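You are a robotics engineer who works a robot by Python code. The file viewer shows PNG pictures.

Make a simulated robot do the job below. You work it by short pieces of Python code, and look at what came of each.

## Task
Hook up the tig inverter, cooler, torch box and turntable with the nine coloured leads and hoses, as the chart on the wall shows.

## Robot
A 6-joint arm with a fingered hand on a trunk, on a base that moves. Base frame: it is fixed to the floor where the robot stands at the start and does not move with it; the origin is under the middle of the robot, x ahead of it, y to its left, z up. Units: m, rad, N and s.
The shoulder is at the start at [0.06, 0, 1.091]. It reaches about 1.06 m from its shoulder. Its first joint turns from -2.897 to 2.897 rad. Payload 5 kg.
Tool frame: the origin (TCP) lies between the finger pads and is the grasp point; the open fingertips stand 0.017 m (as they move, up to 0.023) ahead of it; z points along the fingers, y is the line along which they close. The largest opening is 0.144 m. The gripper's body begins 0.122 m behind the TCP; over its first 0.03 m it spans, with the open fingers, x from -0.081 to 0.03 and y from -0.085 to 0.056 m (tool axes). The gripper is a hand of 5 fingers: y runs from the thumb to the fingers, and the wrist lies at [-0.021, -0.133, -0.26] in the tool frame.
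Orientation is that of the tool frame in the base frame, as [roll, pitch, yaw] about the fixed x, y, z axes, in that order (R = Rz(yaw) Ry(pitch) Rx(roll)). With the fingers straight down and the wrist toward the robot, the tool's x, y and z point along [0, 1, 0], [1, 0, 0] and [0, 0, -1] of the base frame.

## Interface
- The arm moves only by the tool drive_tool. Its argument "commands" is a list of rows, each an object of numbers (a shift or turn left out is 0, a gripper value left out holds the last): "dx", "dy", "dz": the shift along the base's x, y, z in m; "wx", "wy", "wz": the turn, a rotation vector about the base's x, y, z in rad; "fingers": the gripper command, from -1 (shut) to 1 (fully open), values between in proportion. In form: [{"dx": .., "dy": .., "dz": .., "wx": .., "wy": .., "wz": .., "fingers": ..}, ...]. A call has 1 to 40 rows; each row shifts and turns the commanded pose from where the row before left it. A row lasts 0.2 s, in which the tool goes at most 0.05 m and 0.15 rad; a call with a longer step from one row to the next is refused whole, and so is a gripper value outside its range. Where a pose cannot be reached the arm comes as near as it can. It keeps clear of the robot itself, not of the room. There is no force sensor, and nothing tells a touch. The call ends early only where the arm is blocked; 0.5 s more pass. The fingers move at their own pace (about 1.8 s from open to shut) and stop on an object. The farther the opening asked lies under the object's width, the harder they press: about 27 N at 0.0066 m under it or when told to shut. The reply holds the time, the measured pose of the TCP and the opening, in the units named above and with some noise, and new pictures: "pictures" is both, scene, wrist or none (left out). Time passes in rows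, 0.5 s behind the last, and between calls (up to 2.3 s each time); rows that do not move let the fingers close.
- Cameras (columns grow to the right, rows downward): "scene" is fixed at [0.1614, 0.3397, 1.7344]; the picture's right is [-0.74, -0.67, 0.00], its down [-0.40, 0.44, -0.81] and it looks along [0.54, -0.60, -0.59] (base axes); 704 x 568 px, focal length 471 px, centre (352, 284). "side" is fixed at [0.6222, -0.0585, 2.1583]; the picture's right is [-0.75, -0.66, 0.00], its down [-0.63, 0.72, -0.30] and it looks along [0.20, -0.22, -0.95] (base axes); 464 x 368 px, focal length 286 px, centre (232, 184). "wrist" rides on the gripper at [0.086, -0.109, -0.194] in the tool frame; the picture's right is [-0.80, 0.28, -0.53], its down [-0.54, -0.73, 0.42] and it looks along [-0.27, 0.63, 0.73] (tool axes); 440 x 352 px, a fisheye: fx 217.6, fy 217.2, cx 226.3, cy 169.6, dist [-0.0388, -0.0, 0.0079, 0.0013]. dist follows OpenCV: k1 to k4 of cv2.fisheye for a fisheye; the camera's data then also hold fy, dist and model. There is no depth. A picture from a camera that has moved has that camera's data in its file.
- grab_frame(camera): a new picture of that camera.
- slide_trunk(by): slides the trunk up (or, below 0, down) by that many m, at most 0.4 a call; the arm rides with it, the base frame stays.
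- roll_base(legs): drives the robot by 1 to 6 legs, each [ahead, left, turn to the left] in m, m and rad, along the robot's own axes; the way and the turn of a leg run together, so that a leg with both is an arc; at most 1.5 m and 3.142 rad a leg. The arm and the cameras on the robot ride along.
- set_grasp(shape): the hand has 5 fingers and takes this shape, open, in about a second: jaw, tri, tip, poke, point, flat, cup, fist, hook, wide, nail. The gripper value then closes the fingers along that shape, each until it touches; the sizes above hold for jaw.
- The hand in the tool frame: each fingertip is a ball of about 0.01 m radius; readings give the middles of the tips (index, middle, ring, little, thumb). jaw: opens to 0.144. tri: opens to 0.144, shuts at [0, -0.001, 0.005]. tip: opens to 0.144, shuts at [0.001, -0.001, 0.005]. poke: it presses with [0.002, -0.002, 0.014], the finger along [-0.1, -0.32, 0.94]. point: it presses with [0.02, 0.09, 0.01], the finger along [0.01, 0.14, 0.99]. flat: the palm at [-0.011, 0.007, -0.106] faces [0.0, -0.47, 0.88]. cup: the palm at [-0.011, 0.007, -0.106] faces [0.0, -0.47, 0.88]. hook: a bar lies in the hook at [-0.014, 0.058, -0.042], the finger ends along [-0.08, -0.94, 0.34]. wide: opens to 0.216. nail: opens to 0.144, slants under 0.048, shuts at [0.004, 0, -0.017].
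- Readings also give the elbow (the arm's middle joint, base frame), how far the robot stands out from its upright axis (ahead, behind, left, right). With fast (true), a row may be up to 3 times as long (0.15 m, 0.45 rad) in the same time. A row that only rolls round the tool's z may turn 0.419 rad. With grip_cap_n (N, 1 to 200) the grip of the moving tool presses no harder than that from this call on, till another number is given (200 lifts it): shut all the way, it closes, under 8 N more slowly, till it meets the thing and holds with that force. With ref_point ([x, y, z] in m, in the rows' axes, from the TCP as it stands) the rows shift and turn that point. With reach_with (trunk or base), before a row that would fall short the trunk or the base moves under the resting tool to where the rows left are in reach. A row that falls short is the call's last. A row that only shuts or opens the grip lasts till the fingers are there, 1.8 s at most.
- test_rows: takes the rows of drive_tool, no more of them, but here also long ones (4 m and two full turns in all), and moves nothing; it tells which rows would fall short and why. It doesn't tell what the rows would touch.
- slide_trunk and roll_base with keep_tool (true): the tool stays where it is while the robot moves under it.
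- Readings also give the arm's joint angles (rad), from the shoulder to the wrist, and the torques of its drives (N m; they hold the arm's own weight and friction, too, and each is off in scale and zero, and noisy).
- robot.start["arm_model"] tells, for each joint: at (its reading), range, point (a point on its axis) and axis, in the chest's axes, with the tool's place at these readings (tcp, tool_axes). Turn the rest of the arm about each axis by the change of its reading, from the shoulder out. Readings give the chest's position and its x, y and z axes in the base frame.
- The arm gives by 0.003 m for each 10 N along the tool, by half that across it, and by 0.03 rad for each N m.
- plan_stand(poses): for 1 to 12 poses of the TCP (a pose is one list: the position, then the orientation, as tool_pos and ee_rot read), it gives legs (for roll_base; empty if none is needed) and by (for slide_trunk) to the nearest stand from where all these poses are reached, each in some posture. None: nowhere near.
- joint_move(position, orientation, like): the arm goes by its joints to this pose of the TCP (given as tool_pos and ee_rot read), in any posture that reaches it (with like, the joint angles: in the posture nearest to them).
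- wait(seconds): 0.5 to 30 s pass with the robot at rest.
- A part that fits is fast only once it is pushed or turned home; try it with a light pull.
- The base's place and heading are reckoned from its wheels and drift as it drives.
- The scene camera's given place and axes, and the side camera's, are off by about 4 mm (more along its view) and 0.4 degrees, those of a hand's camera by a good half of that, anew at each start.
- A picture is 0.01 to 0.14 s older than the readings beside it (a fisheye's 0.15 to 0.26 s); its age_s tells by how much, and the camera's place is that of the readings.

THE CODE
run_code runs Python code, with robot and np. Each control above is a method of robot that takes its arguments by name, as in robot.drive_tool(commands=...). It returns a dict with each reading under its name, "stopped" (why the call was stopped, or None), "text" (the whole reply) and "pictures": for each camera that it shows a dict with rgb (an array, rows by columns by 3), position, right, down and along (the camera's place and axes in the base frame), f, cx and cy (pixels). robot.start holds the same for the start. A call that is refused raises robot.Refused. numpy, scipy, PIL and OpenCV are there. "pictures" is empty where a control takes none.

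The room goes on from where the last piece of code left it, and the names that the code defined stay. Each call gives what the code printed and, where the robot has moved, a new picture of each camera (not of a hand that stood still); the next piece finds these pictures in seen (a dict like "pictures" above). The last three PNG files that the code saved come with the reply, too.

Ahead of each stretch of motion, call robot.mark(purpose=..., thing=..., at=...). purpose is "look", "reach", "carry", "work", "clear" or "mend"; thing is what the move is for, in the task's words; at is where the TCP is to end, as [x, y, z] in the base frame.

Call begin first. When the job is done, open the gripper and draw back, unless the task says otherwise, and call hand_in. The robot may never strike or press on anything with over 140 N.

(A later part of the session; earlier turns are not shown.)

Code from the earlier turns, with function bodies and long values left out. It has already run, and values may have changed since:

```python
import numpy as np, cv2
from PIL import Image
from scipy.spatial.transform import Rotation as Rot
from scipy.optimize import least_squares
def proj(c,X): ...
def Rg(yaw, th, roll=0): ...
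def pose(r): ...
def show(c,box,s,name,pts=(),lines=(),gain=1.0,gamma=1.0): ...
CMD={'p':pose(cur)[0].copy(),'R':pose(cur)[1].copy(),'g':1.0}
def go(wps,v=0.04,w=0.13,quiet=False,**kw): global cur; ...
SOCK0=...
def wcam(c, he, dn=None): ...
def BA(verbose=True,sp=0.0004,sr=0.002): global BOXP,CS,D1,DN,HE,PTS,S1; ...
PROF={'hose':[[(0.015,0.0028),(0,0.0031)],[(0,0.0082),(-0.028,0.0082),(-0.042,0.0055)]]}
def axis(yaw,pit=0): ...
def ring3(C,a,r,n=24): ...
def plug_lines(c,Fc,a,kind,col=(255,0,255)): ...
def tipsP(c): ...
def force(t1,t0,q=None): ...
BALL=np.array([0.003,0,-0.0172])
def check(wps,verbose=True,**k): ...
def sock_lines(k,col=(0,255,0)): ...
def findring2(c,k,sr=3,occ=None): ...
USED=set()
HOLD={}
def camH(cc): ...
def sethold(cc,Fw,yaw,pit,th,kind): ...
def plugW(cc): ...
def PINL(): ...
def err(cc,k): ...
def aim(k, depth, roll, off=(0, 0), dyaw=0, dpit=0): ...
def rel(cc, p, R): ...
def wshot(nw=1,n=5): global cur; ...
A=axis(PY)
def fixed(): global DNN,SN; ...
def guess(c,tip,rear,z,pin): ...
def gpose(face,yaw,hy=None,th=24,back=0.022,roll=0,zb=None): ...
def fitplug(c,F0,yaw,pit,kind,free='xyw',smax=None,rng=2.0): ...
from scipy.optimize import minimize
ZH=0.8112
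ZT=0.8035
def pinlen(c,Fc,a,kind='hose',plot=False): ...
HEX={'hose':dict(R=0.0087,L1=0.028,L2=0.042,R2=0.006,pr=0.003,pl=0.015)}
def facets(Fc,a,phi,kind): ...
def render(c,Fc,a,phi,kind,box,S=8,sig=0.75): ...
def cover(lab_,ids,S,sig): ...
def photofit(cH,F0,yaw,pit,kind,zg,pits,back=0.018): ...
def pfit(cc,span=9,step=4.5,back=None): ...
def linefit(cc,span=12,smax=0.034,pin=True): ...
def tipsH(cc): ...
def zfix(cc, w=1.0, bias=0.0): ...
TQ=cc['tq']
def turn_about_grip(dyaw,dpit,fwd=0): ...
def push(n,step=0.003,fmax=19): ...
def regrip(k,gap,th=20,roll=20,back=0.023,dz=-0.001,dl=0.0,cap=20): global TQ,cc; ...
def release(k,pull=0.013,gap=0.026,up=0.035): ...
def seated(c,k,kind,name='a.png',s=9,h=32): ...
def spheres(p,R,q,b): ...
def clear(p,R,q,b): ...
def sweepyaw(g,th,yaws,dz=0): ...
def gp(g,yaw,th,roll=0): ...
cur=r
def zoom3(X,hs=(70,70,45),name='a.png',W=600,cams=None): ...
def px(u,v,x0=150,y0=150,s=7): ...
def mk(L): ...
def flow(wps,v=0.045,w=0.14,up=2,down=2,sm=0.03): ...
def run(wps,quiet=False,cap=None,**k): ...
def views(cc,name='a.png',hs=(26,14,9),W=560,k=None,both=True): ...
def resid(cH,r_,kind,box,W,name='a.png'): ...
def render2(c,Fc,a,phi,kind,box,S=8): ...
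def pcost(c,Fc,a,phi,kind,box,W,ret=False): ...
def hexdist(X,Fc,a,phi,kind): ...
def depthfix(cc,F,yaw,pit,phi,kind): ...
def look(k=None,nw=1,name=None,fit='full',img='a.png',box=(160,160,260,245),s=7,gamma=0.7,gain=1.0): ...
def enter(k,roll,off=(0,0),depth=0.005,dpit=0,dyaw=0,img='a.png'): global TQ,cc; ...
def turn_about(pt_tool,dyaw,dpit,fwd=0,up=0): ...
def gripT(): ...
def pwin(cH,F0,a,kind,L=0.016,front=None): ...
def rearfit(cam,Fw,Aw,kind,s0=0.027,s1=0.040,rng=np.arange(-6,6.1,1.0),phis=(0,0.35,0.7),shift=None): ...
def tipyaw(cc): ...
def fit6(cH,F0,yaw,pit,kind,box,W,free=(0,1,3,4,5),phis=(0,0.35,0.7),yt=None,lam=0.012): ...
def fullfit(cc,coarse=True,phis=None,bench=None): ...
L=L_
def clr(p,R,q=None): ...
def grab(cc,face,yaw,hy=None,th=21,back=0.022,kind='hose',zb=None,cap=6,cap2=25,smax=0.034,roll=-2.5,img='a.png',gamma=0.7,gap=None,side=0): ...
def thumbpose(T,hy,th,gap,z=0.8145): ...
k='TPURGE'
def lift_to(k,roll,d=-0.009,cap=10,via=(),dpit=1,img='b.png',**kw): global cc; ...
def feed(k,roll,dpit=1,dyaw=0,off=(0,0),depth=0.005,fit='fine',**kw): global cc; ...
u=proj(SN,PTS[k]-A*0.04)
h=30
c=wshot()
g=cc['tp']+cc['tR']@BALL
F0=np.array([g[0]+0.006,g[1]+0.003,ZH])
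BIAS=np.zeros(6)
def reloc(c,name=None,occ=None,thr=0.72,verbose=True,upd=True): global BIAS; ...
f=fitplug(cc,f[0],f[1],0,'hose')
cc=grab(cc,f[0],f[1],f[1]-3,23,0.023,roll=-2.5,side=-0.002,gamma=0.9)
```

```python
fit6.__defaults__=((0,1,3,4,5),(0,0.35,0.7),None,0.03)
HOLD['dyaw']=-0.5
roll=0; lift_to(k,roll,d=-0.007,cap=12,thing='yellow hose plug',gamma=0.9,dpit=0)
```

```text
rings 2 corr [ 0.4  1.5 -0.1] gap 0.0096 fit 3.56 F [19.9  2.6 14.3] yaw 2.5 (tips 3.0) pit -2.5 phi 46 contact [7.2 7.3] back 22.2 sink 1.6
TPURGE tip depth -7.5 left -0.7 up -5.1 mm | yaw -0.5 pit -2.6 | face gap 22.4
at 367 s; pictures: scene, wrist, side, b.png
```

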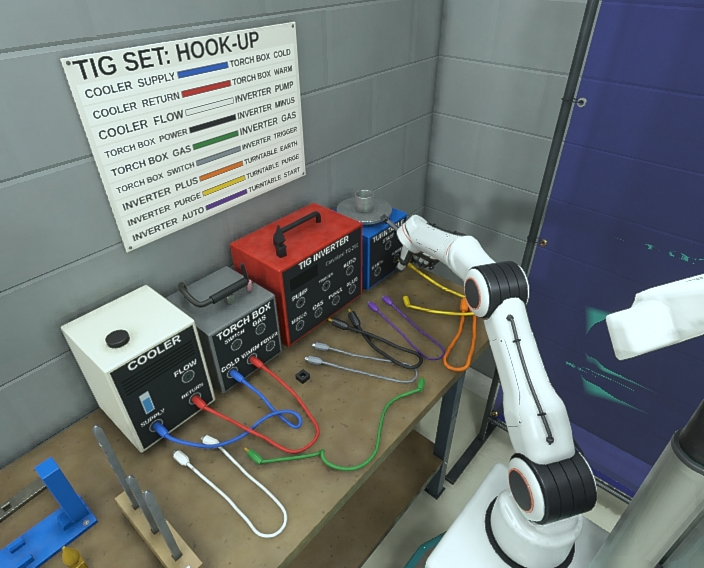

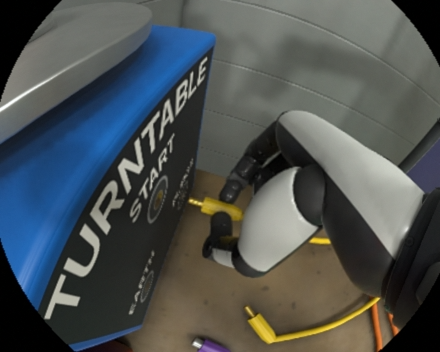

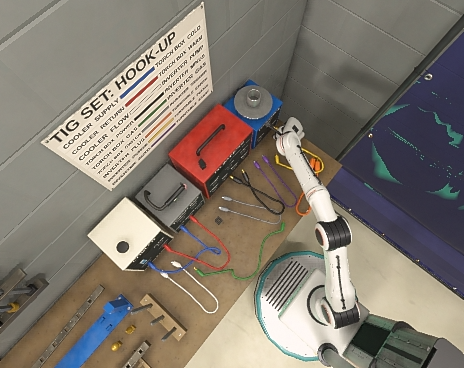

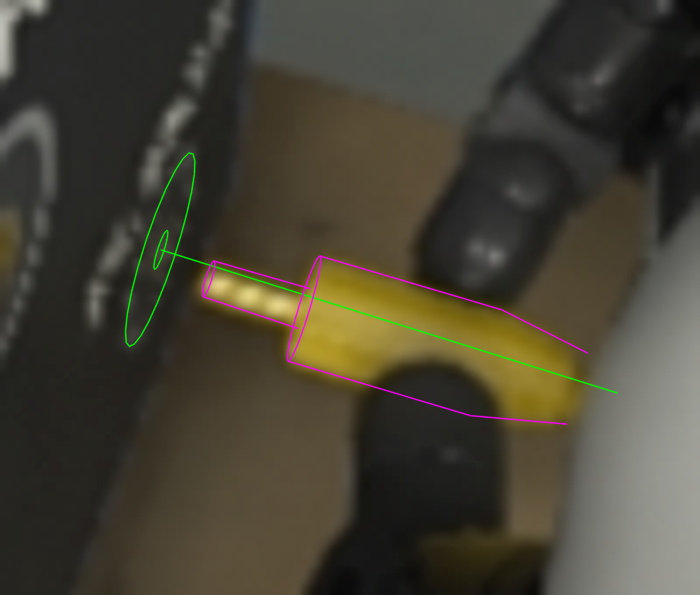

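```python
def setpitch(cc,pit):
    # same picture, other pitch: keep the grip's height
    cH=camH(cc); a=axis(HOLD['yaw'],HOLD['pit']); g=HOLD['F']-a*HOLD['back']; T=HOLD['F']+a*PINL()
    v=cH['position']-T; v/=v[2]; T2=T+v*(np.sin(np.radians(pit))-a[2])*(HOLD['back']+PINL()); a2=T2-g; a2/=np.linalg.norm(a2)
    HOLD.update(F=g+a2*HOLD['back'],yaw=np.degrees(np.arctan2(a2[1],a2[0])),pit=np.degrees(np.arcsin(a2[2])))
setpitch(cc,0.3); print(HOLD); err(cc,k)
go([rel(cc,*aim(k,-0.004,roll))+(None,0.008)],quiet=True)
cc=look(k,fit=None,img='a.png',gamma=0.9)
if abs(cc['gap']-0.0096)<0.0007: enter(k,roll,img='b.png')
```

```text
{'th': 23, 'kind': 'hose', 'F': array([0.0198, 0.0031, 0.0154]), 'yaw': np.float64(3.9980178084194233), 'pit': np.float64(0.30229488579394326), 'back': np.float64(0.022165558329925013), 'phi': np.float64(0.8080438589028136), 'zb': 0.001, 'dyaw': -0.5}
TPURGE tip depth -7.4 left 0.3 up -3.3 mm | yaw 1.0 pit 0.2 | face gap 22.4
rings 2 corr [-0.   0.3 -0.2] gap 0.0096 TPURGE tip depth -4.1 left 0.1 up 0.3 mm | yaw 0.0 pit 0.3 | face gap 19.1
force [-2.2 -1.4  0. ]
rings 1 corr [ 0.3  1.4 -0.3] gap 0.0094 TPURGE tip depth 4.5 left -0.7 up 1.3 mm | yaw -0.0 pit 0.1 | face gap 10.5
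force [ 0.3 -2.4 -1.2]
at 371 s; pictures: scene, wrist, side, a.png, b.png
```

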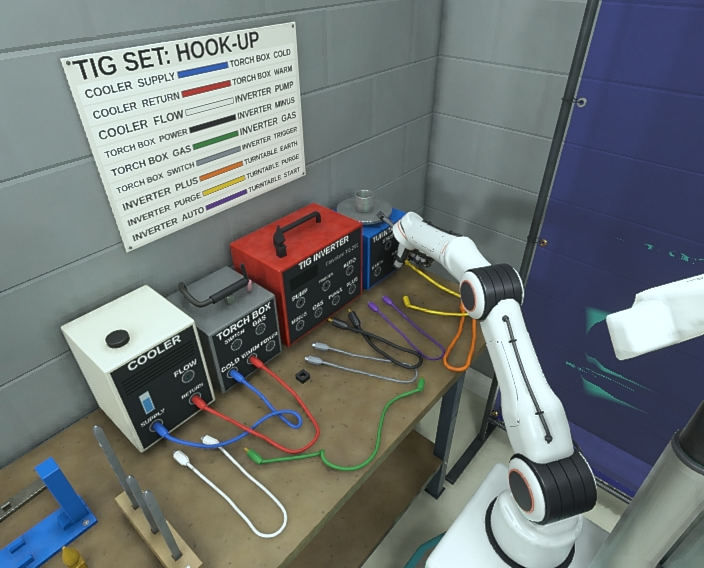

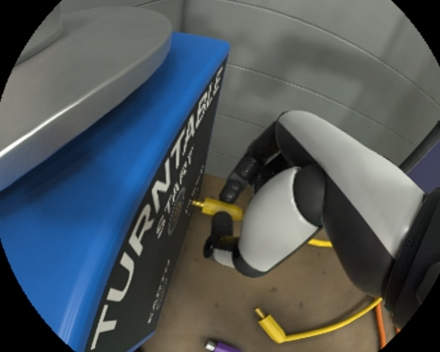

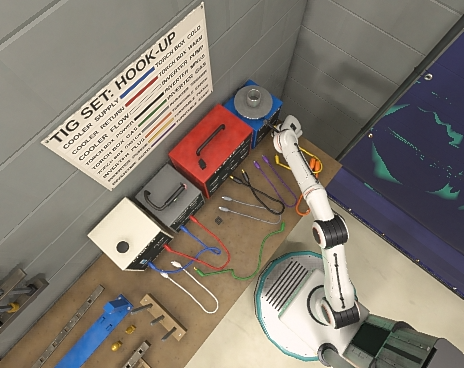

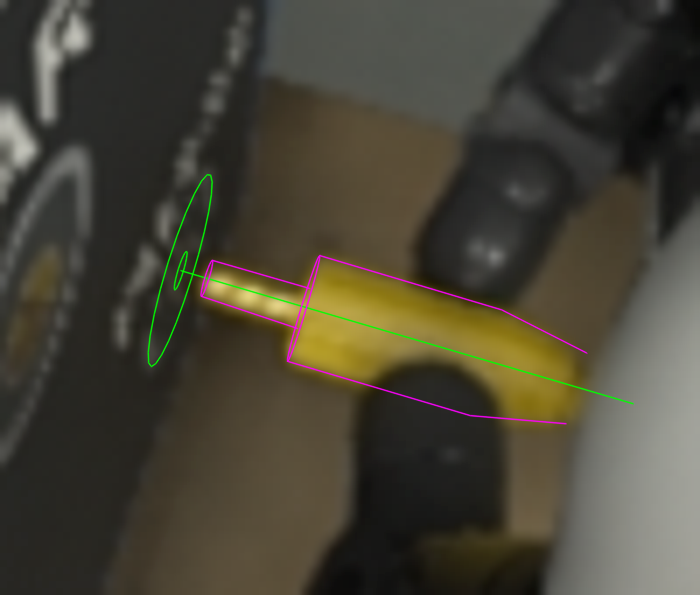

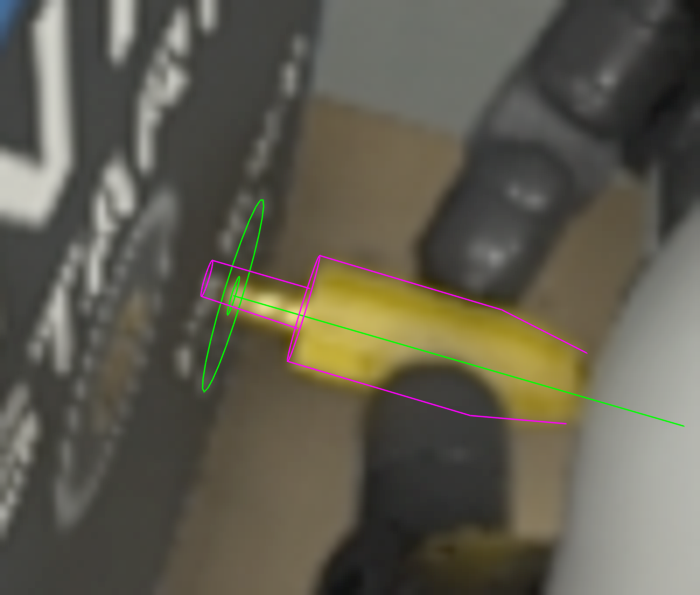

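```python
def push2(k,n,step=0.003,fmax=17,ref=(0,0),cap=None,gain=0.7):
    for i in range(n):
        p,R=pose(cur); p=p+BIAS[:3]/0.85; RH=R@Rg(0,HOLD['th']).T; g=p+RH@(HOLD['F']-axis(HOLD['yaw'],HOLD['pit'])*HOLD['back'])-PTS[k]
        e=np.array([g@L,g[2]])-ref; cor=-np.clip(gain*e,-0.0015,0.0015)
        go([(CMD['p']+A*step+L*cor[0]+[0,0,cor[1]],None,-1)],quiet=True,**({} if cap is None or i else dict(grip_cap_n=cap))); f=force(cur['joint torques'],TQ)
        p,R=pose(cur); RH=R@Rg(0,HOLD['th']).T; F=p+BIAS[:3]/0.85+RH@HOLD['F']-PTS[k]
        print(f,'off',np.round(e*1e3,1),'face gap %.1f'%(-F@A*1e3),'gap',cur['finger_gap'])
        if f[0]<-fmax: break
push2(k,1); push2(k,2,cap=27)
cc=look(k,fit=None,img='b.png',gamma=0.9); print(force(cc['tq'],TQ))
```

```text
[-2.8 -2.1 -0.1] off [-1.7  1.2] face gap 8.4 gap 0.009
[ 2.  -2.6  0.3] off [0.5 1. ] face gap 5.2 gap 0.0081
[-2.5 -0.8  2.7] off [1.2 1.5] face gap 3.0 gap 0.0083
rings 0 corr [ 0.1  0.5 -0.1] gap 0.0085 TPURGE tip depth 12.0 left 0.3 up -0.1 mm | yaw 0.1 pit 0.2 | face gap 3.0
[-0.8 -1.7  1.8]
at 373 s; pictures: scene, wrist, side, b.png
```

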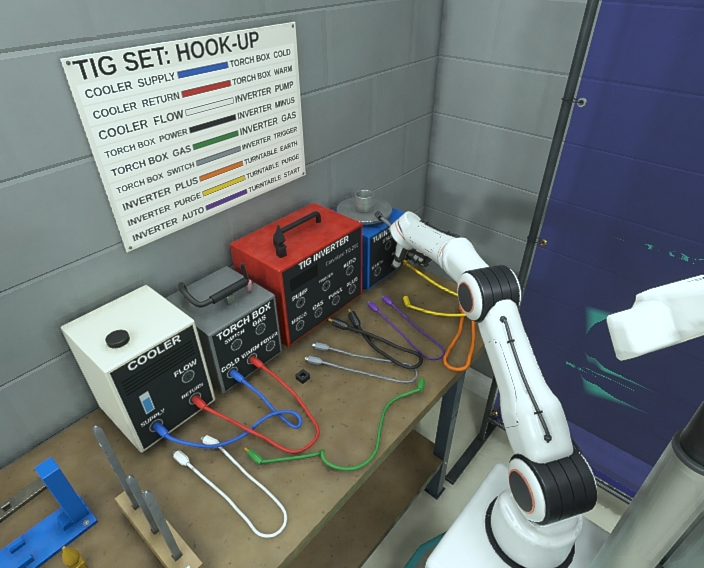

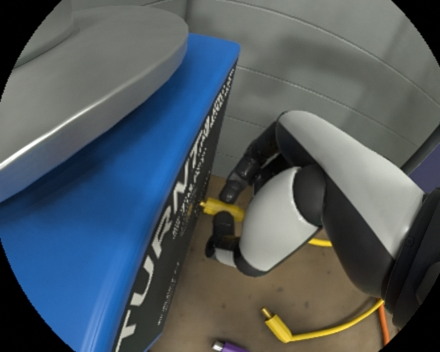

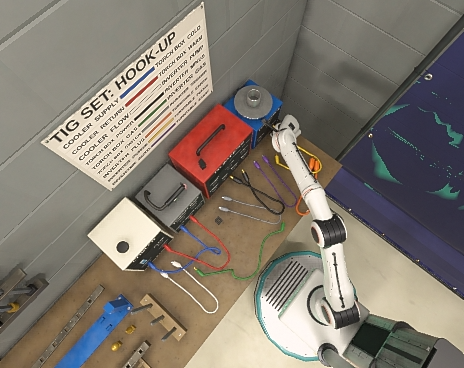

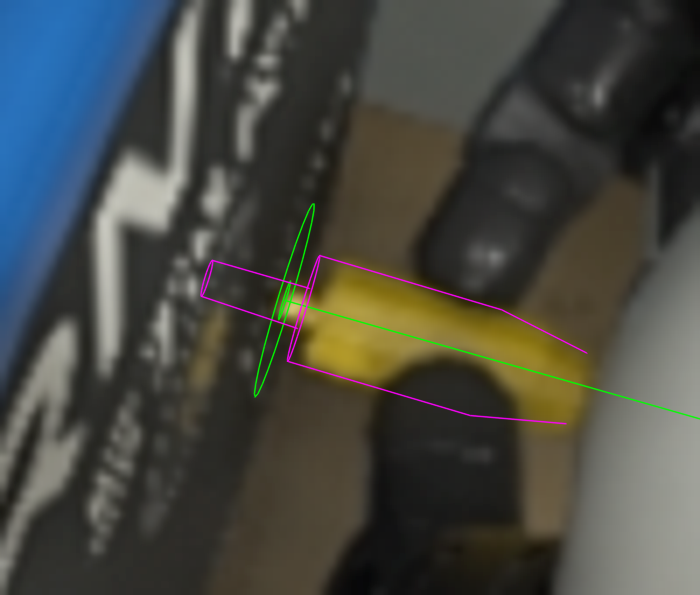

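```python
push2(k,3,fmax=15)
cc=look(k,fit=None,img='b.png',gamma=0.9); print(force(cc['tq'],TQ))
```

```text
[-8.1  0.3  2.1] off [ 0.3 -0.2] face gap 2.6 gap 0.0086
[-12.6   0.1   3.4] off [-1.1  1. ] face gap 1.2 gap 0.0086
[-15.   -2.4   3.2] off [-0.6  1. ] face gap 0.3 gap 0.0093
rings 0 corr [ 0.1  0.5 -0.1] gap 0.0093 TPURGE tip depth 15.0 left -0.5 up -0.4 mm | yaw -0.3 pit 0.4 | face gap 0.0
[-16.1  -1.7   3.8]
at 375 s; pictures: scene, wrist, side, b.png
```

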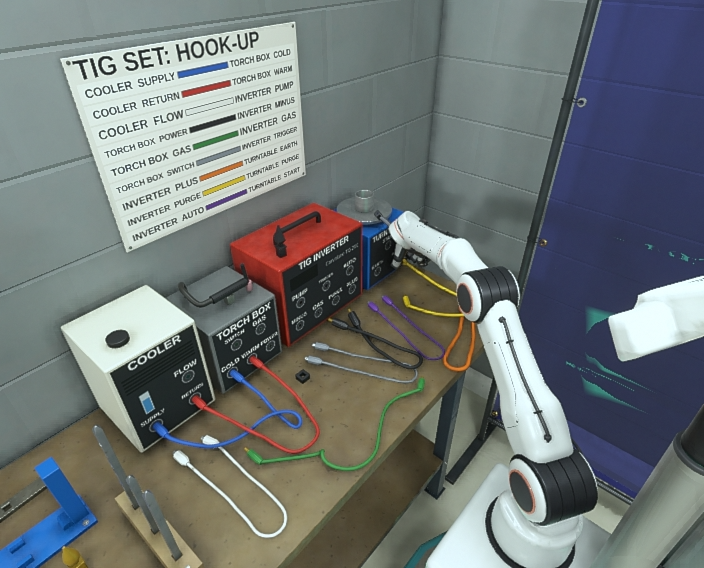

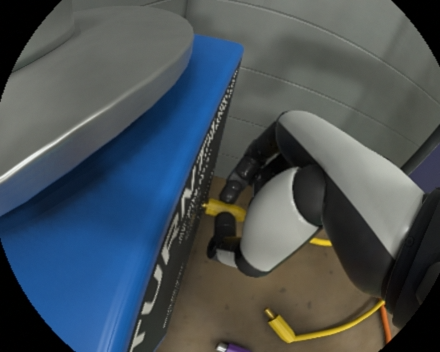

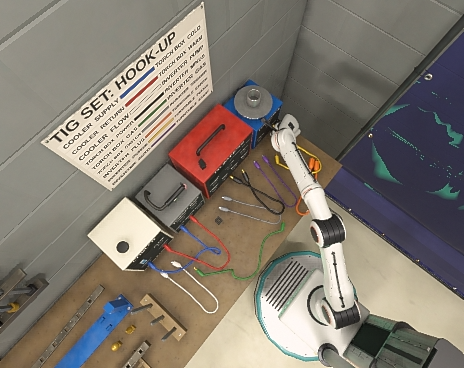

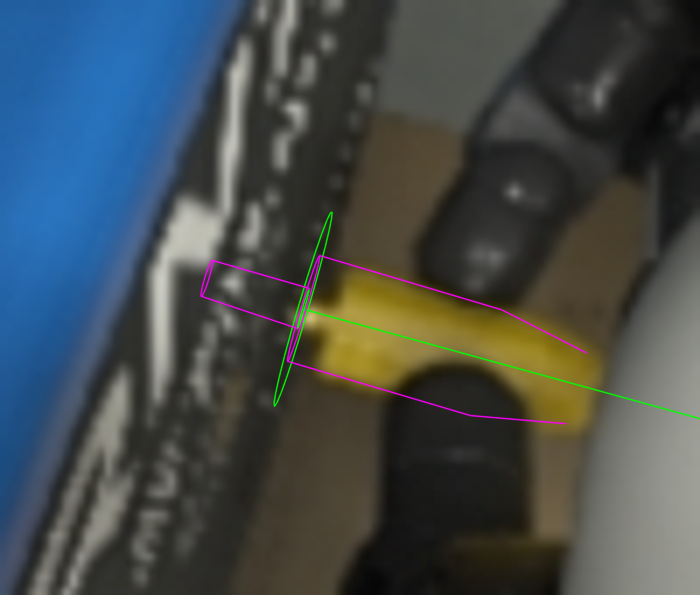

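```python
go([(CMD['p']+A*0.002+[0,0,0.0015],None,-1)],quiet=True); print(force(cur['joint torques'],TQ),cur['tool_pos'][0])
push2(k,2,step=0.0025,fmax=21,ref=(-0.0005,0.001),gain=0.3)
cc=look(k,fit=None,img='b.png',gamma=0.9); print(force(cc['tq'],TQ))
```

```text
[-11.6  -3.2   2. ] 0.9348
[-17.3  -1.4   2. ] off [-1.4 -1.1] face gap -4.2 gap 0.0092
[-20.8  -2.    2.2] off [-1.5 -0.8] face gap -5.8 gap 0.0093
rings 0 corr [ 0.1  0.5 -0.1] gap 0.0094 TPURGE tip depth 20.9 left -0.7 up 1.3 mm | yaw -0.4 pit 0.2 | face gap -5.9
[-19.3  -2.7   1.7]
at 377 s; pictures: scene, wrist, side, b.png
```

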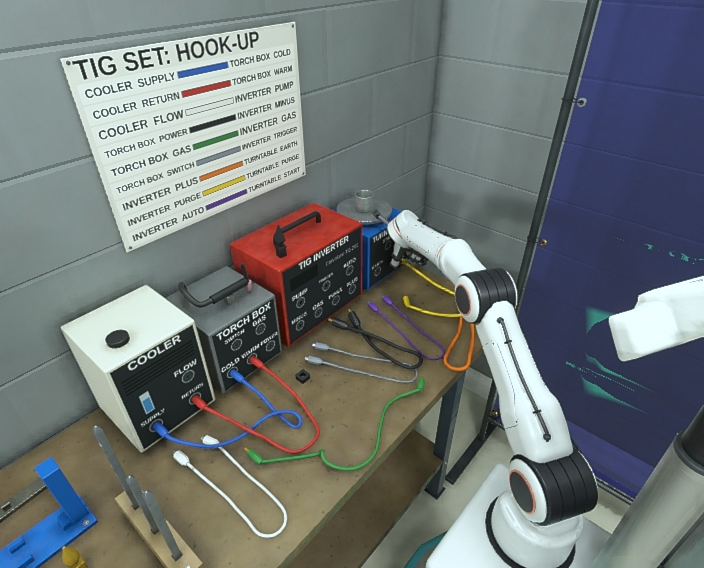

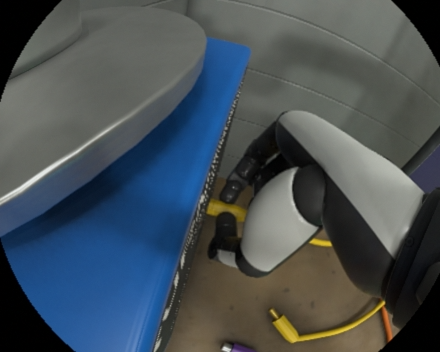

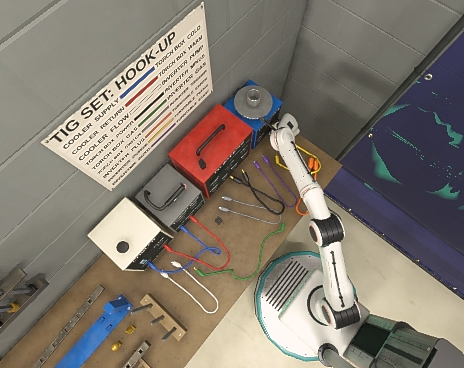

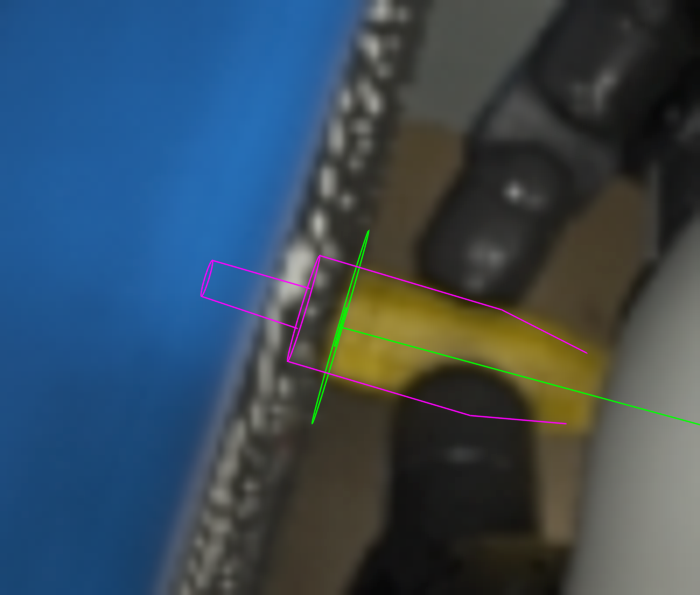

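```python
release(k,pull=0.0135)
c=wshot(); cc=reloc(c,verbose=False); seated(cc,k,'hose','a.png')
PROF['power']=[[(0.016,0.0043),(0,0.0045)],[(0,0.0112),(-0.036,0.0112),(-0.052,0.0075)]]
HEX['power']=dict(R=0.0118,L1=0.036,L2=0.052,R2=0.008,pr=0.0045,pl=0.016)
ZK=ZT+0.0102
K1=np.array([0.926,-0.404,ZK]); pg,Rp=gpose(K1,8,5,23,0.029,-2.5,ZK)
robot.mark(purpose='reach',thing='black lead plug',at=pg.tolist())
run([gp([0.86,-0.70,0.92],1,23,0)+(0.03,),gp([0.87,-0.46,0.90],4,23,-2)+(0.03,),(pg+[-0.004,0,0.035],Rp,0.03,0.03)])
c=wshot(); cc=reloc(c)
show(cc,(150,150,290,280),7,'b.png',gamma=0.6);
```

```text
pull [ 6.4 -5.9  1.7] moved -1.8
rows 12 ikerr 0.0000 jump 0.15 marg 0.80 qend [ 0.08  0.42  1.75 -1.25  0.86  2.03] clear {}
t384.7 tcp [ 0.8991 -0.4043  0.8312] err mm [ 1.8  4.1 -0.5] rot [ 0.2  0.2 -0.3] gap 0.0294 q [ 0.08  0.43  1.74 -1.24  0.87  2.02]
reloc [-0.   0.2  0.3  0.7  0.3 -0.8] MINUS:0.95(-0.0,0.0) IGAS:0.91(0.0,-0.2) IPURGE:0.78(-0.1,-0.1) PUMP:0.91(0.0,0.1) TRIGGER:0.95(-0.0,-0.0) AUTO:0.86(-0.0,0.1)
at 385 s; pictures: scene, wrist, side, a.png, b.png
```

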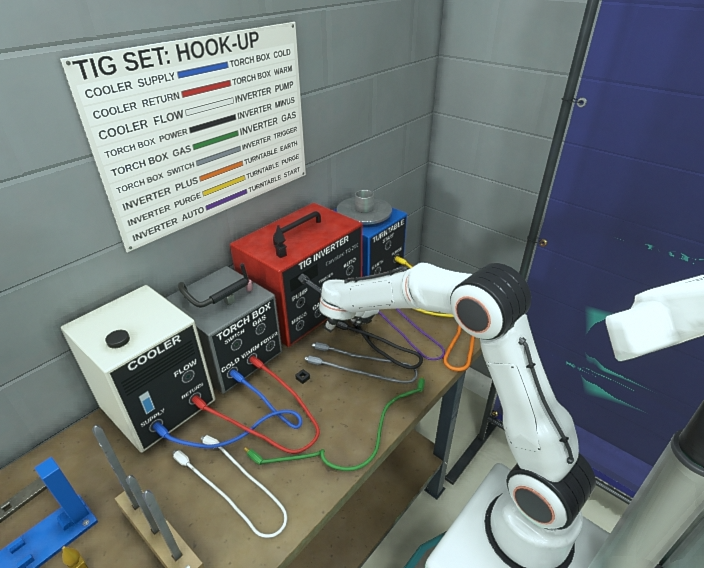

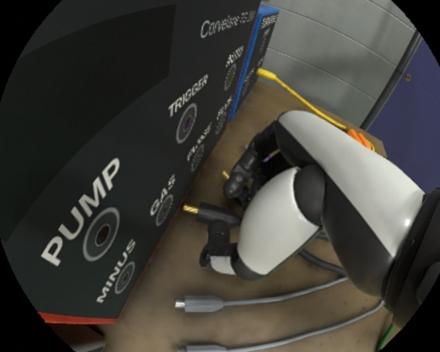

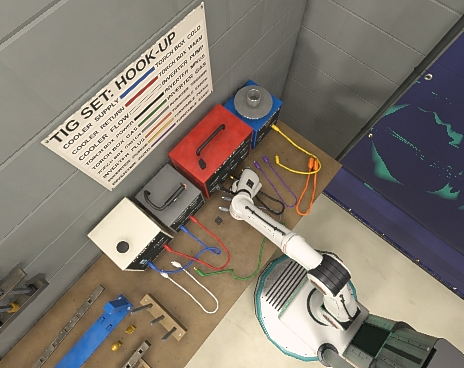

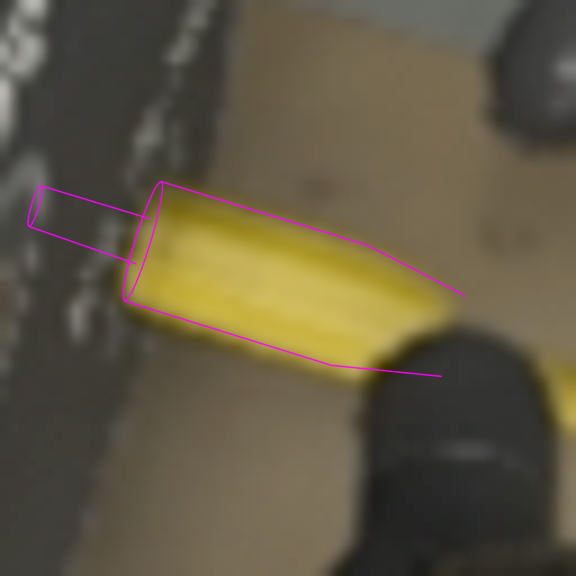

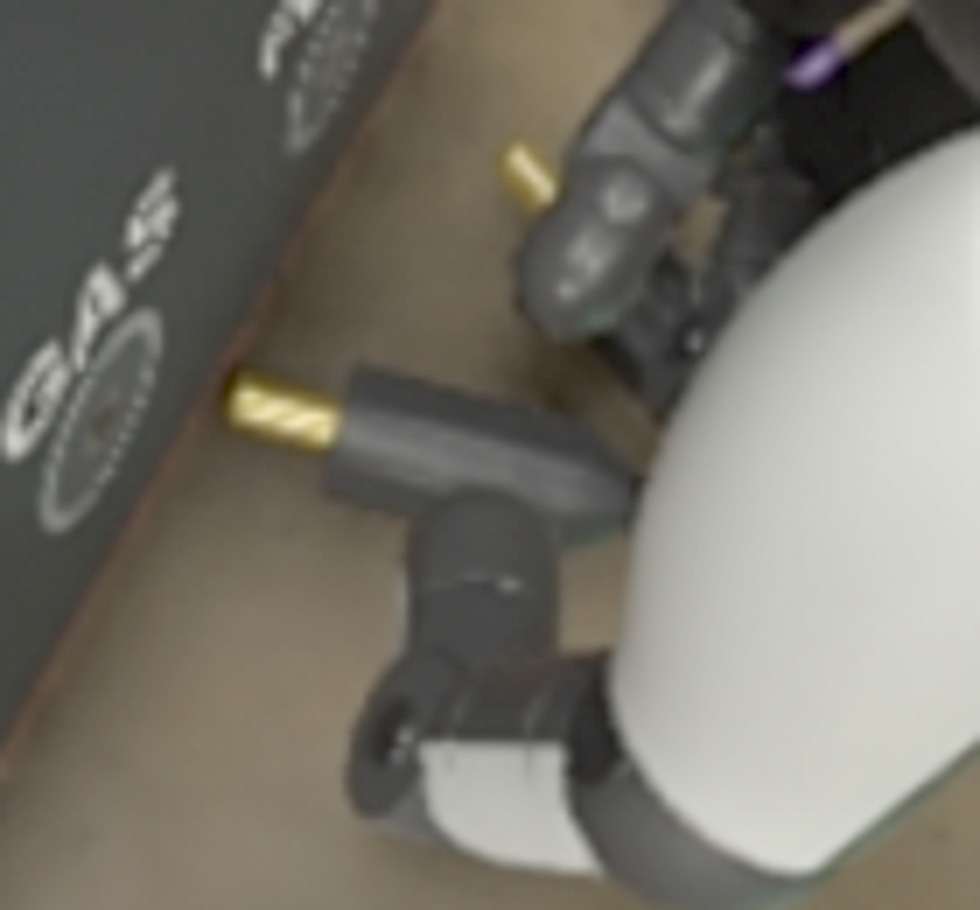

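```python
def calib(cam,F0,yaw,kind,Lwin=0.016,names=('R','pr','pl'),mask=None,pit=0):
    h=HEX[kind]; h0=dict(h); a=axis(yaw,pit)
    P=np.vstack([ring3(F0+a*(h['pl']+0.0025),a,h['pr']+0.004),ring3(F0+a*0.002,a,h['R']+0.004),ring3(F0-a*Lwin,a,h['R']+0.004)])
    uv=proj(cam,P); box=tuple(np.r_[np.floor(uv.min(0))-4,np.ceil(uv.max(0))+4].astype(int))
    W=np.zeros((box[3]-box[1],box[2]-box[0]),np.uint8); cv2.fillConvexPoly(W,cv2.convexHull((uv-box[:2]).astype(np.int32)),1)
    T=proj(cam,cam['tp']+cam['tips'][[0,4]]@cam['tR'].T)-box[:2]; I=lambda u:tuple(np.round(u-0.5).astype(int).tolist())
    cv2.line(W,I(T[1]),I(T[1]+[-1,25]),0,25); cv2.line(W,I(T[0]+[0,1]),I(T[0]+[14,-22]),0,21); W=W>0
    def un(x):
        for n,v in zip(names,x[4:]): h[n]=h0[n]+v*1e-3
        return F0+np.array([x[0],x[1],0])*1e-3,yaw+2*x[2],0.3*x[3]
    def cost(x):
        F,w,ph=un(x); return pcost(cam,F,axis(w,pit),ph,kind,box,W)
    best=None; n=4+len(names)
    for ph in(0,1.2,2.3):
        x=np.zeros(n); x[3]=ph
        for sc in(0.8,0.4): x=minimize(cost,x,method='Nelder-Mead',options=dict(initial_simplex=x+np.vstack([np.zeros(n),sc*np.eye(n)]),xatol=0.03,fatol=0.002)).x
        if best is None or cost(x)<best[0]: best=(cost(x),x)
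    F,w,ph=un(best[1]); print('calib %.2f'%best[0],F.round(4),round(w,1),round(np.degrees(ph)%60),{k:round(v*1e3,1) for k,v in h.items()}); return F,w
def setprof(kind):
    h=HEX[kind]; PROF[kind]=[[(h['pl']-0.0005,h['pr']),(0,h['pr'])],[(0,h['R']*0.945),(-h['L1'],h['R']*0.945),(-h['L2'],h['R2']*0.93)]]
F0,w0=guess(cc,px(228,402),px(640,505),ZK,0.016); f=fitplug(cc,F0,w0,0,'power',smax=0.016,rng=2); print(F0,w0,f)
fk_=calib(cc,f[0],f[1],'power'); setprof('power')
HEX['signal']=dict(R=0.0100,L1=0.029,L2=0.040,R2=0.0055,pr=0.0047,pl=0.009); setprof('signal'); ZS=ZT+0.0087
F0,w0=guess(cc,(175.5,304.5),(223,304),ZS,0.009); fg=fitplug(cc,F0,w0,0,'signal',rng=2); print(fg)
fg=calib(cc,fg[0],fg[1],'signal',Lwin=0.036,names=('R','pr','pl','L1')); setprof('signal')
a=show(cc,(175,190,255,240),10,None,lines=plug_lines(cc,fk_[0],axis(fk_[1]),'power'),gamma=0.6); b_=show(cc,(165,280,245,330),10,None,lines=plug_lines(cc,fg[0],axis(fg[1]),'signal'),gamma=0.8)
Image.fromarray(np.vstack([a,b_])).save('c.png')
```

```text
[ 0.9269 -0.405   0.8137] 11.654344688993008 (array([ 0.925 , -0.406 ,  0.8137]), np.float64(10.05405048499486), 0.0, np.float64(4.64094541702236))
calib 1.52 [ 0.9239 -0.406   0.8137] 11.0 28 {'R': np.float64(11.2), 'L1': 36.0, 'L2': 52.0, 'R2': 8.0, 'pr': np.float64(4.1), 'pl': np.float64(17.9)}
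(array([ 0.8927, -0.3011,  0.8122]), np.float64(25.317622850264407), 0.0, np.float64(4.346061984029495))
calib 1.35 [ 0.8928 -0.301   0.8122] 24.9 50 {'R': np.float64(9.2), 'L1': np.float64(28.2), 'L2': 40.0, 'R2': 5.5, 'pr': np.float64(5.3), 'pl': np.float64(9.0)}
at 385 s; pictures: c.png
```

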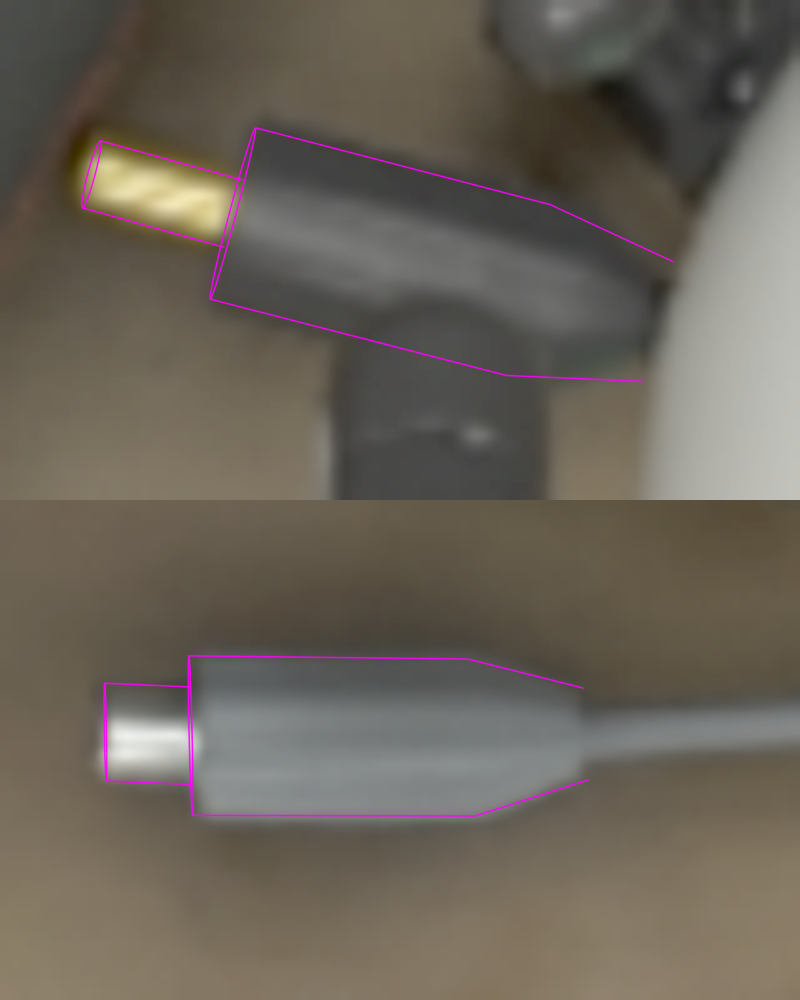

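```python
HEX['power'].update(L1=0.035,L2=0.050); setprof('power'); ZK=ZT+0.0097; ZS=ZT+0.008
F=fk_[0].copy(); F[2]=ZK
cc=grab(cc,F,fk_[1],fk_[1]-3,23,0.027,kind='power',roll=-2.5,side=-0.002,gamma=0.6,gap=0.031,smax=0.016)
```

```text
down [-0.1  5.4 26.4] tips [[0.9037, -0.4346, 0.8273], [0.8948, -0.3861, 0.8238]]
gap 0.0193 0.0191
bench: dz bias 4.9 dyaw -2.2
bench: dz bias 5.1 dyaw -2.0
fit 2.75 F [24.1 -2.3  5.5] yaw -0.1 (tips 2.0) pit -0.4 phi 34 contact [10.   9.7] back 27.3 sink 12.1
at 389 s; pictures: scene, wrist, side, a.png
```

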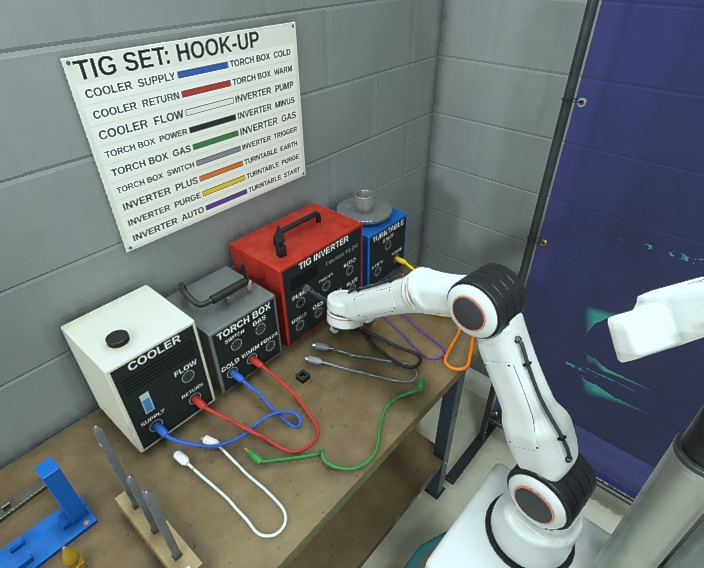

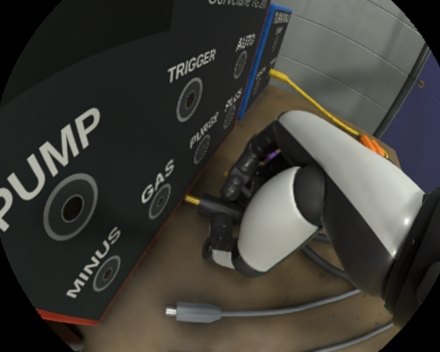

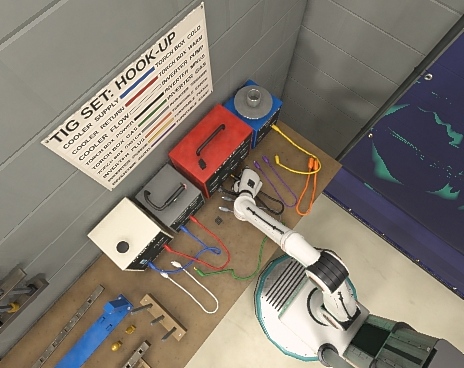

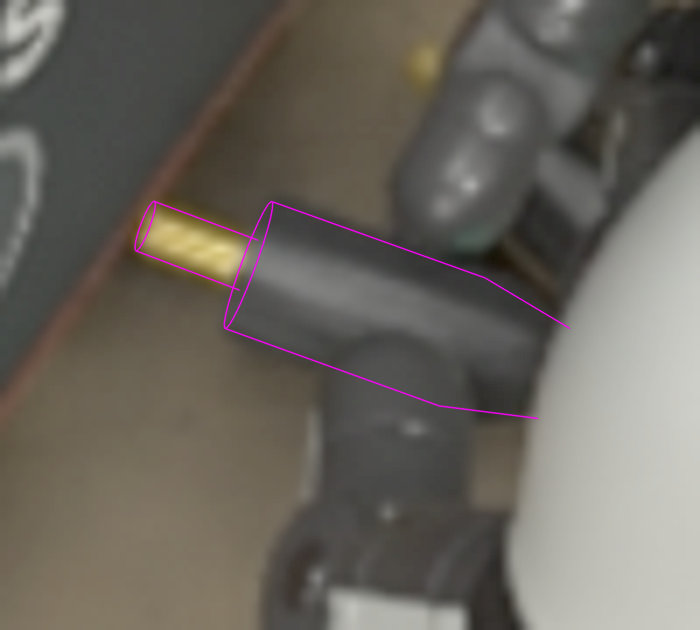

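```python
robot.mark(purpose='mend',thing='black lead plug',at=(CMD['p']+[0,0,0.002]).tolist())
go([(CMD['p']+[0,0,0.011],None,0.031)],quiet=True)
pg,Rp=gpose(F,fk_[1],20,19,0.027,-9,ZK+0.002)
path=[(pg+[0,0,0.024],Rp,0.031,0.012)]; assert check(path+[(pg,Rp)]); go(path,quiet=True)
c=wshot(); cc=reloc(c)
f=fitplug(cc,F,fk_[1],0,'power',smax=0.016,rng=2.5); print(f)
show(cc,(150,150,290,280),7,'b.png',lines=plug_lines(cc,f[0],axis(f[1]),'power'),gamma=0.6);
```

```text
rows 3 ikerr 0.0000 jump 0.09 marg 0.72 qend [ 0.11  0.45  1.84 -1.5   0.67  2.11] clear {}
reloc [-0.9  0.8  0.2 -0.   1.4 -1.8] MINUS:0.92(-0.0,0.0) IGAS:0.97(-0.0,-0.2) IPURGE:0.80(-0.1,-0.2) PLUS:0.85(-0.1,-0.1) PUMP:0.91(0.0,0.1) TRIGGER:0.96(0.1,-0.0) AUTO:0.96(-0.1,0.0) START:0.74(-0.0,0.1)
(array([ 0.9227, -0.4055,  0.8132]), np.float64(15.121726356684167), 0.0, np.float64(3.907763297603217))
at 392 s; pictures: scene, wrist, side, b.png
```

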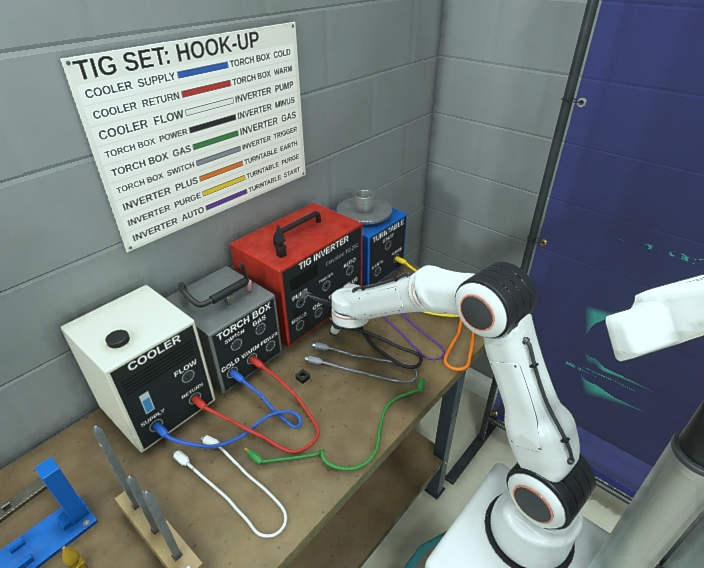

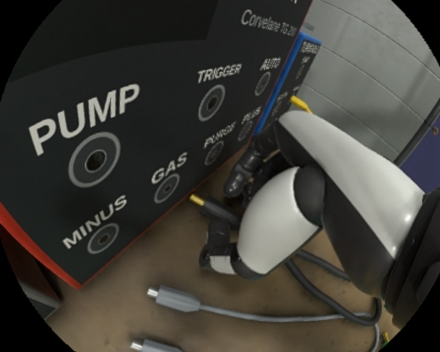

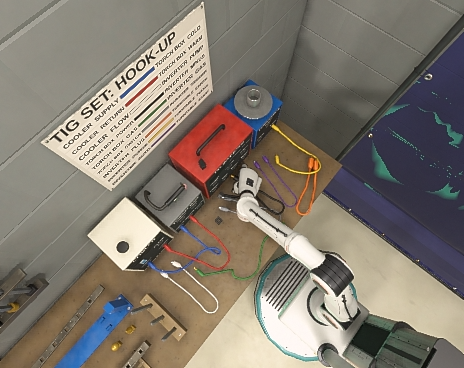

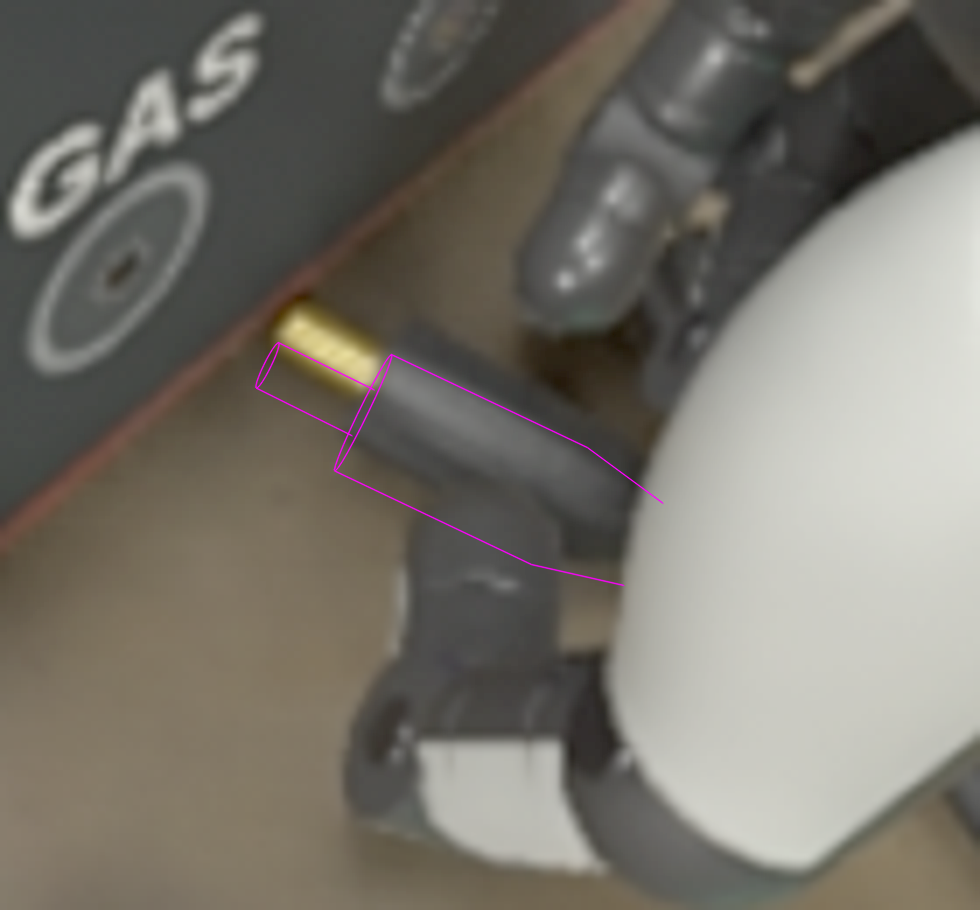

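```python
F0,w0=guess(cc,px(285,315),px(625,520),ZK,0.0175); f=fitplug(cc,F0,w0,0,'power',smax=0.016,rng=1.5); print(F0,w0,f)
def descend(cc,pg,Rp,fmax=7,steps=(0.013,0.008,0.004,0.0),gap=None):
    t0=cc['tq']; path=[rel(cc,pg+[0,0,h],Rp)+(gap,0.008) for h in steps]; assert check(path,verbose=False),'check'
    for wp in path:
        go([wp],quiet=True); tp,tR=pose(cur); F=force(cur['joint torques'],t0); print(F,(tp+np.array(cur['fingertips'])[[0,4]]@tR.T)[:,2].round(4))
        if F[2]>fmax: break
pg,Rp=gpose(f[0],f[1],18,19,0.027,-9,ZK+0.001); pg=pg-0.001*axis(108)
descend(cc,pg,Rp)
c=wshot(); cc=reloc(c,verbose=False)
show(cc,(150,150,290,280),7,'b.png',lines=plug_lines(cc,f[0],axis(f[1]),'power'),gamma=0.6);
```

```text
[ 0.9269 -0.4135  0.8132] 8.144796538534985 (array([ 0.9255, -0.4137,  0.8132]), np.float64(12.13963834317046), 0.0, np.float64(4.648200023376379))
[ 0.8 -0.1 -0.3] [0.8282 0.8225]
[ 3.7 -1.1 -2.1] [0.8242 0.8185]
[ 3.4 -0.4 -1.4] [0.8211 0.8154]
[1.1 0.2 2.7] [0.8187 0.8143]
at 395 s; pictures: scene, wrist, side, b.png
```

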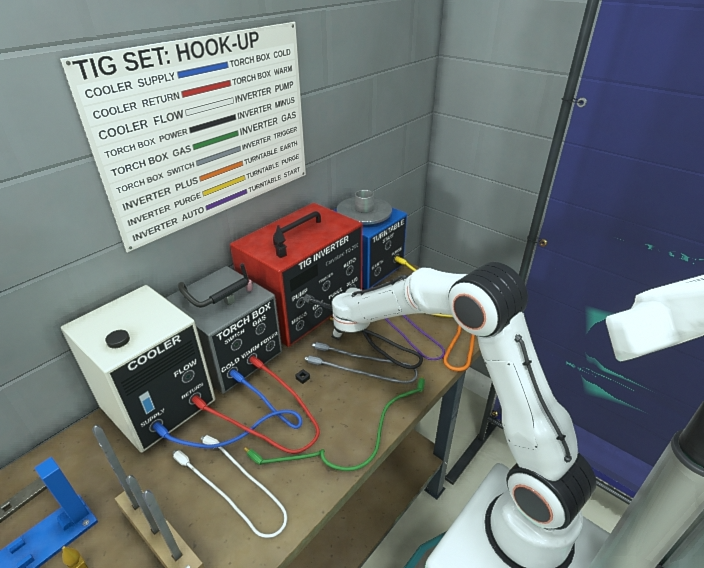

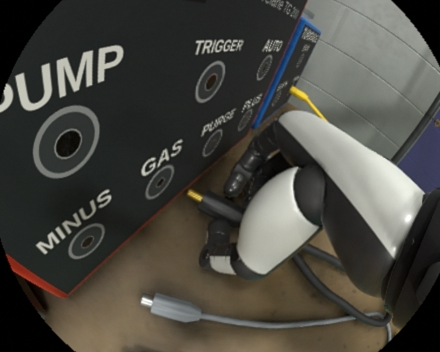

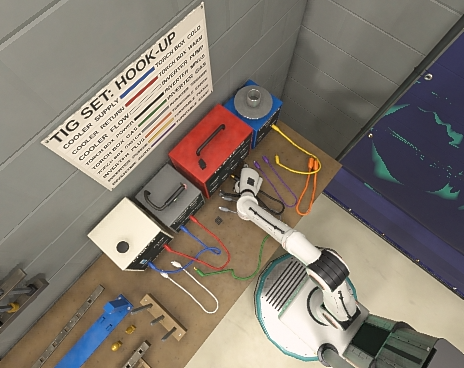

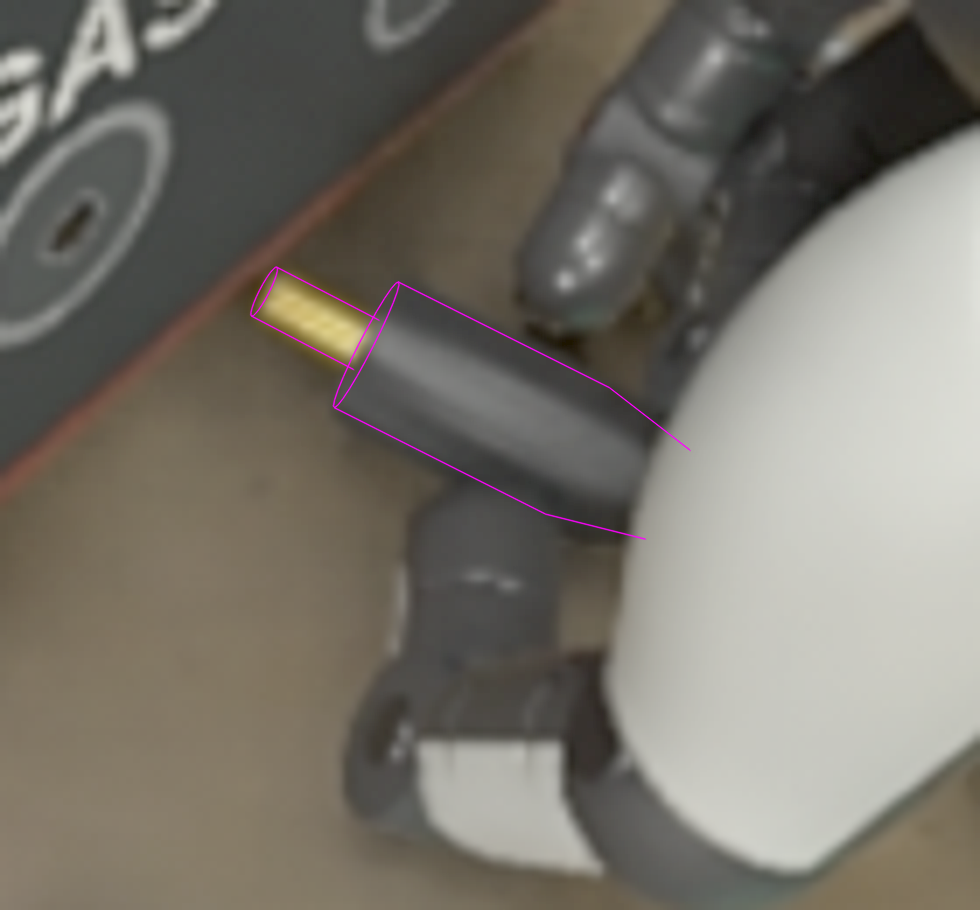

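```python
def pinch(face,yaw,th,back,kind,cap=6,cap2=25,smax=0.034,img='a.png',gamma=0.7,dz=0):
    HOLD['back']=back
    if dz: go([(CMD['p']+[0,0,dz],None,None)],quiet=True)
    go([(None,None,-1)],grip_cap_n=cap,quiet=True); g1=cur['finger_gap']
    if cap2: go([(None,None,-1)],grip_cap_n=cap2,quiet=True)
    c=wshot(); c1=reloc(c,verbose=False); T=c1['tp']+c['tips'][[0,4]]@c1['tR'].T; print('gap',g1,c['gap'],'tips z',T[:,2].round(4))
    hyaw=np.degrees(np.arctan2(T[0,0]-T[1,0],T[1,1]-T[0,1])); g=T.mean(0); g[2]=face[2]
    best=max([fitplug(c1,g+axis(w)*back,w,0,kind,smax=smax,rng=2.5) for w in {yaw,hyaw,(yaw+hyaw)/2}],key=lambda f:f[3])
    sethold(c1,best[0],best[1],0,th,kind); fullfit(c1,False,bench=face[2]); HOLD.update(zb=0.001,dyaw=0)
    show(c1,(165,165,265,255),7,img,lines=plug_lines(c1,*plugW(c1),kind),gamma=gamma)
    return c1
cc=pinch(f[0],f[1],19,0.026,'power',smax=0.014,gamma=0.6,dz=-0.0015)
```

```text
gap 0.019 0.017 tips z [0.816  0.8127]
bench: dz bias 3.9 dyaw -5.0
bench: dz bias 3.6 dyaw -5.5
fit 1.87 F [19.  -1.7 16.1] yaw -5.3 (tips 0.2) pit -0.4 phi 40 contact [9.5 9.5] back 21.2 sink 1.6
at 398 s; pictures: scene, wrist, side, a.png
```

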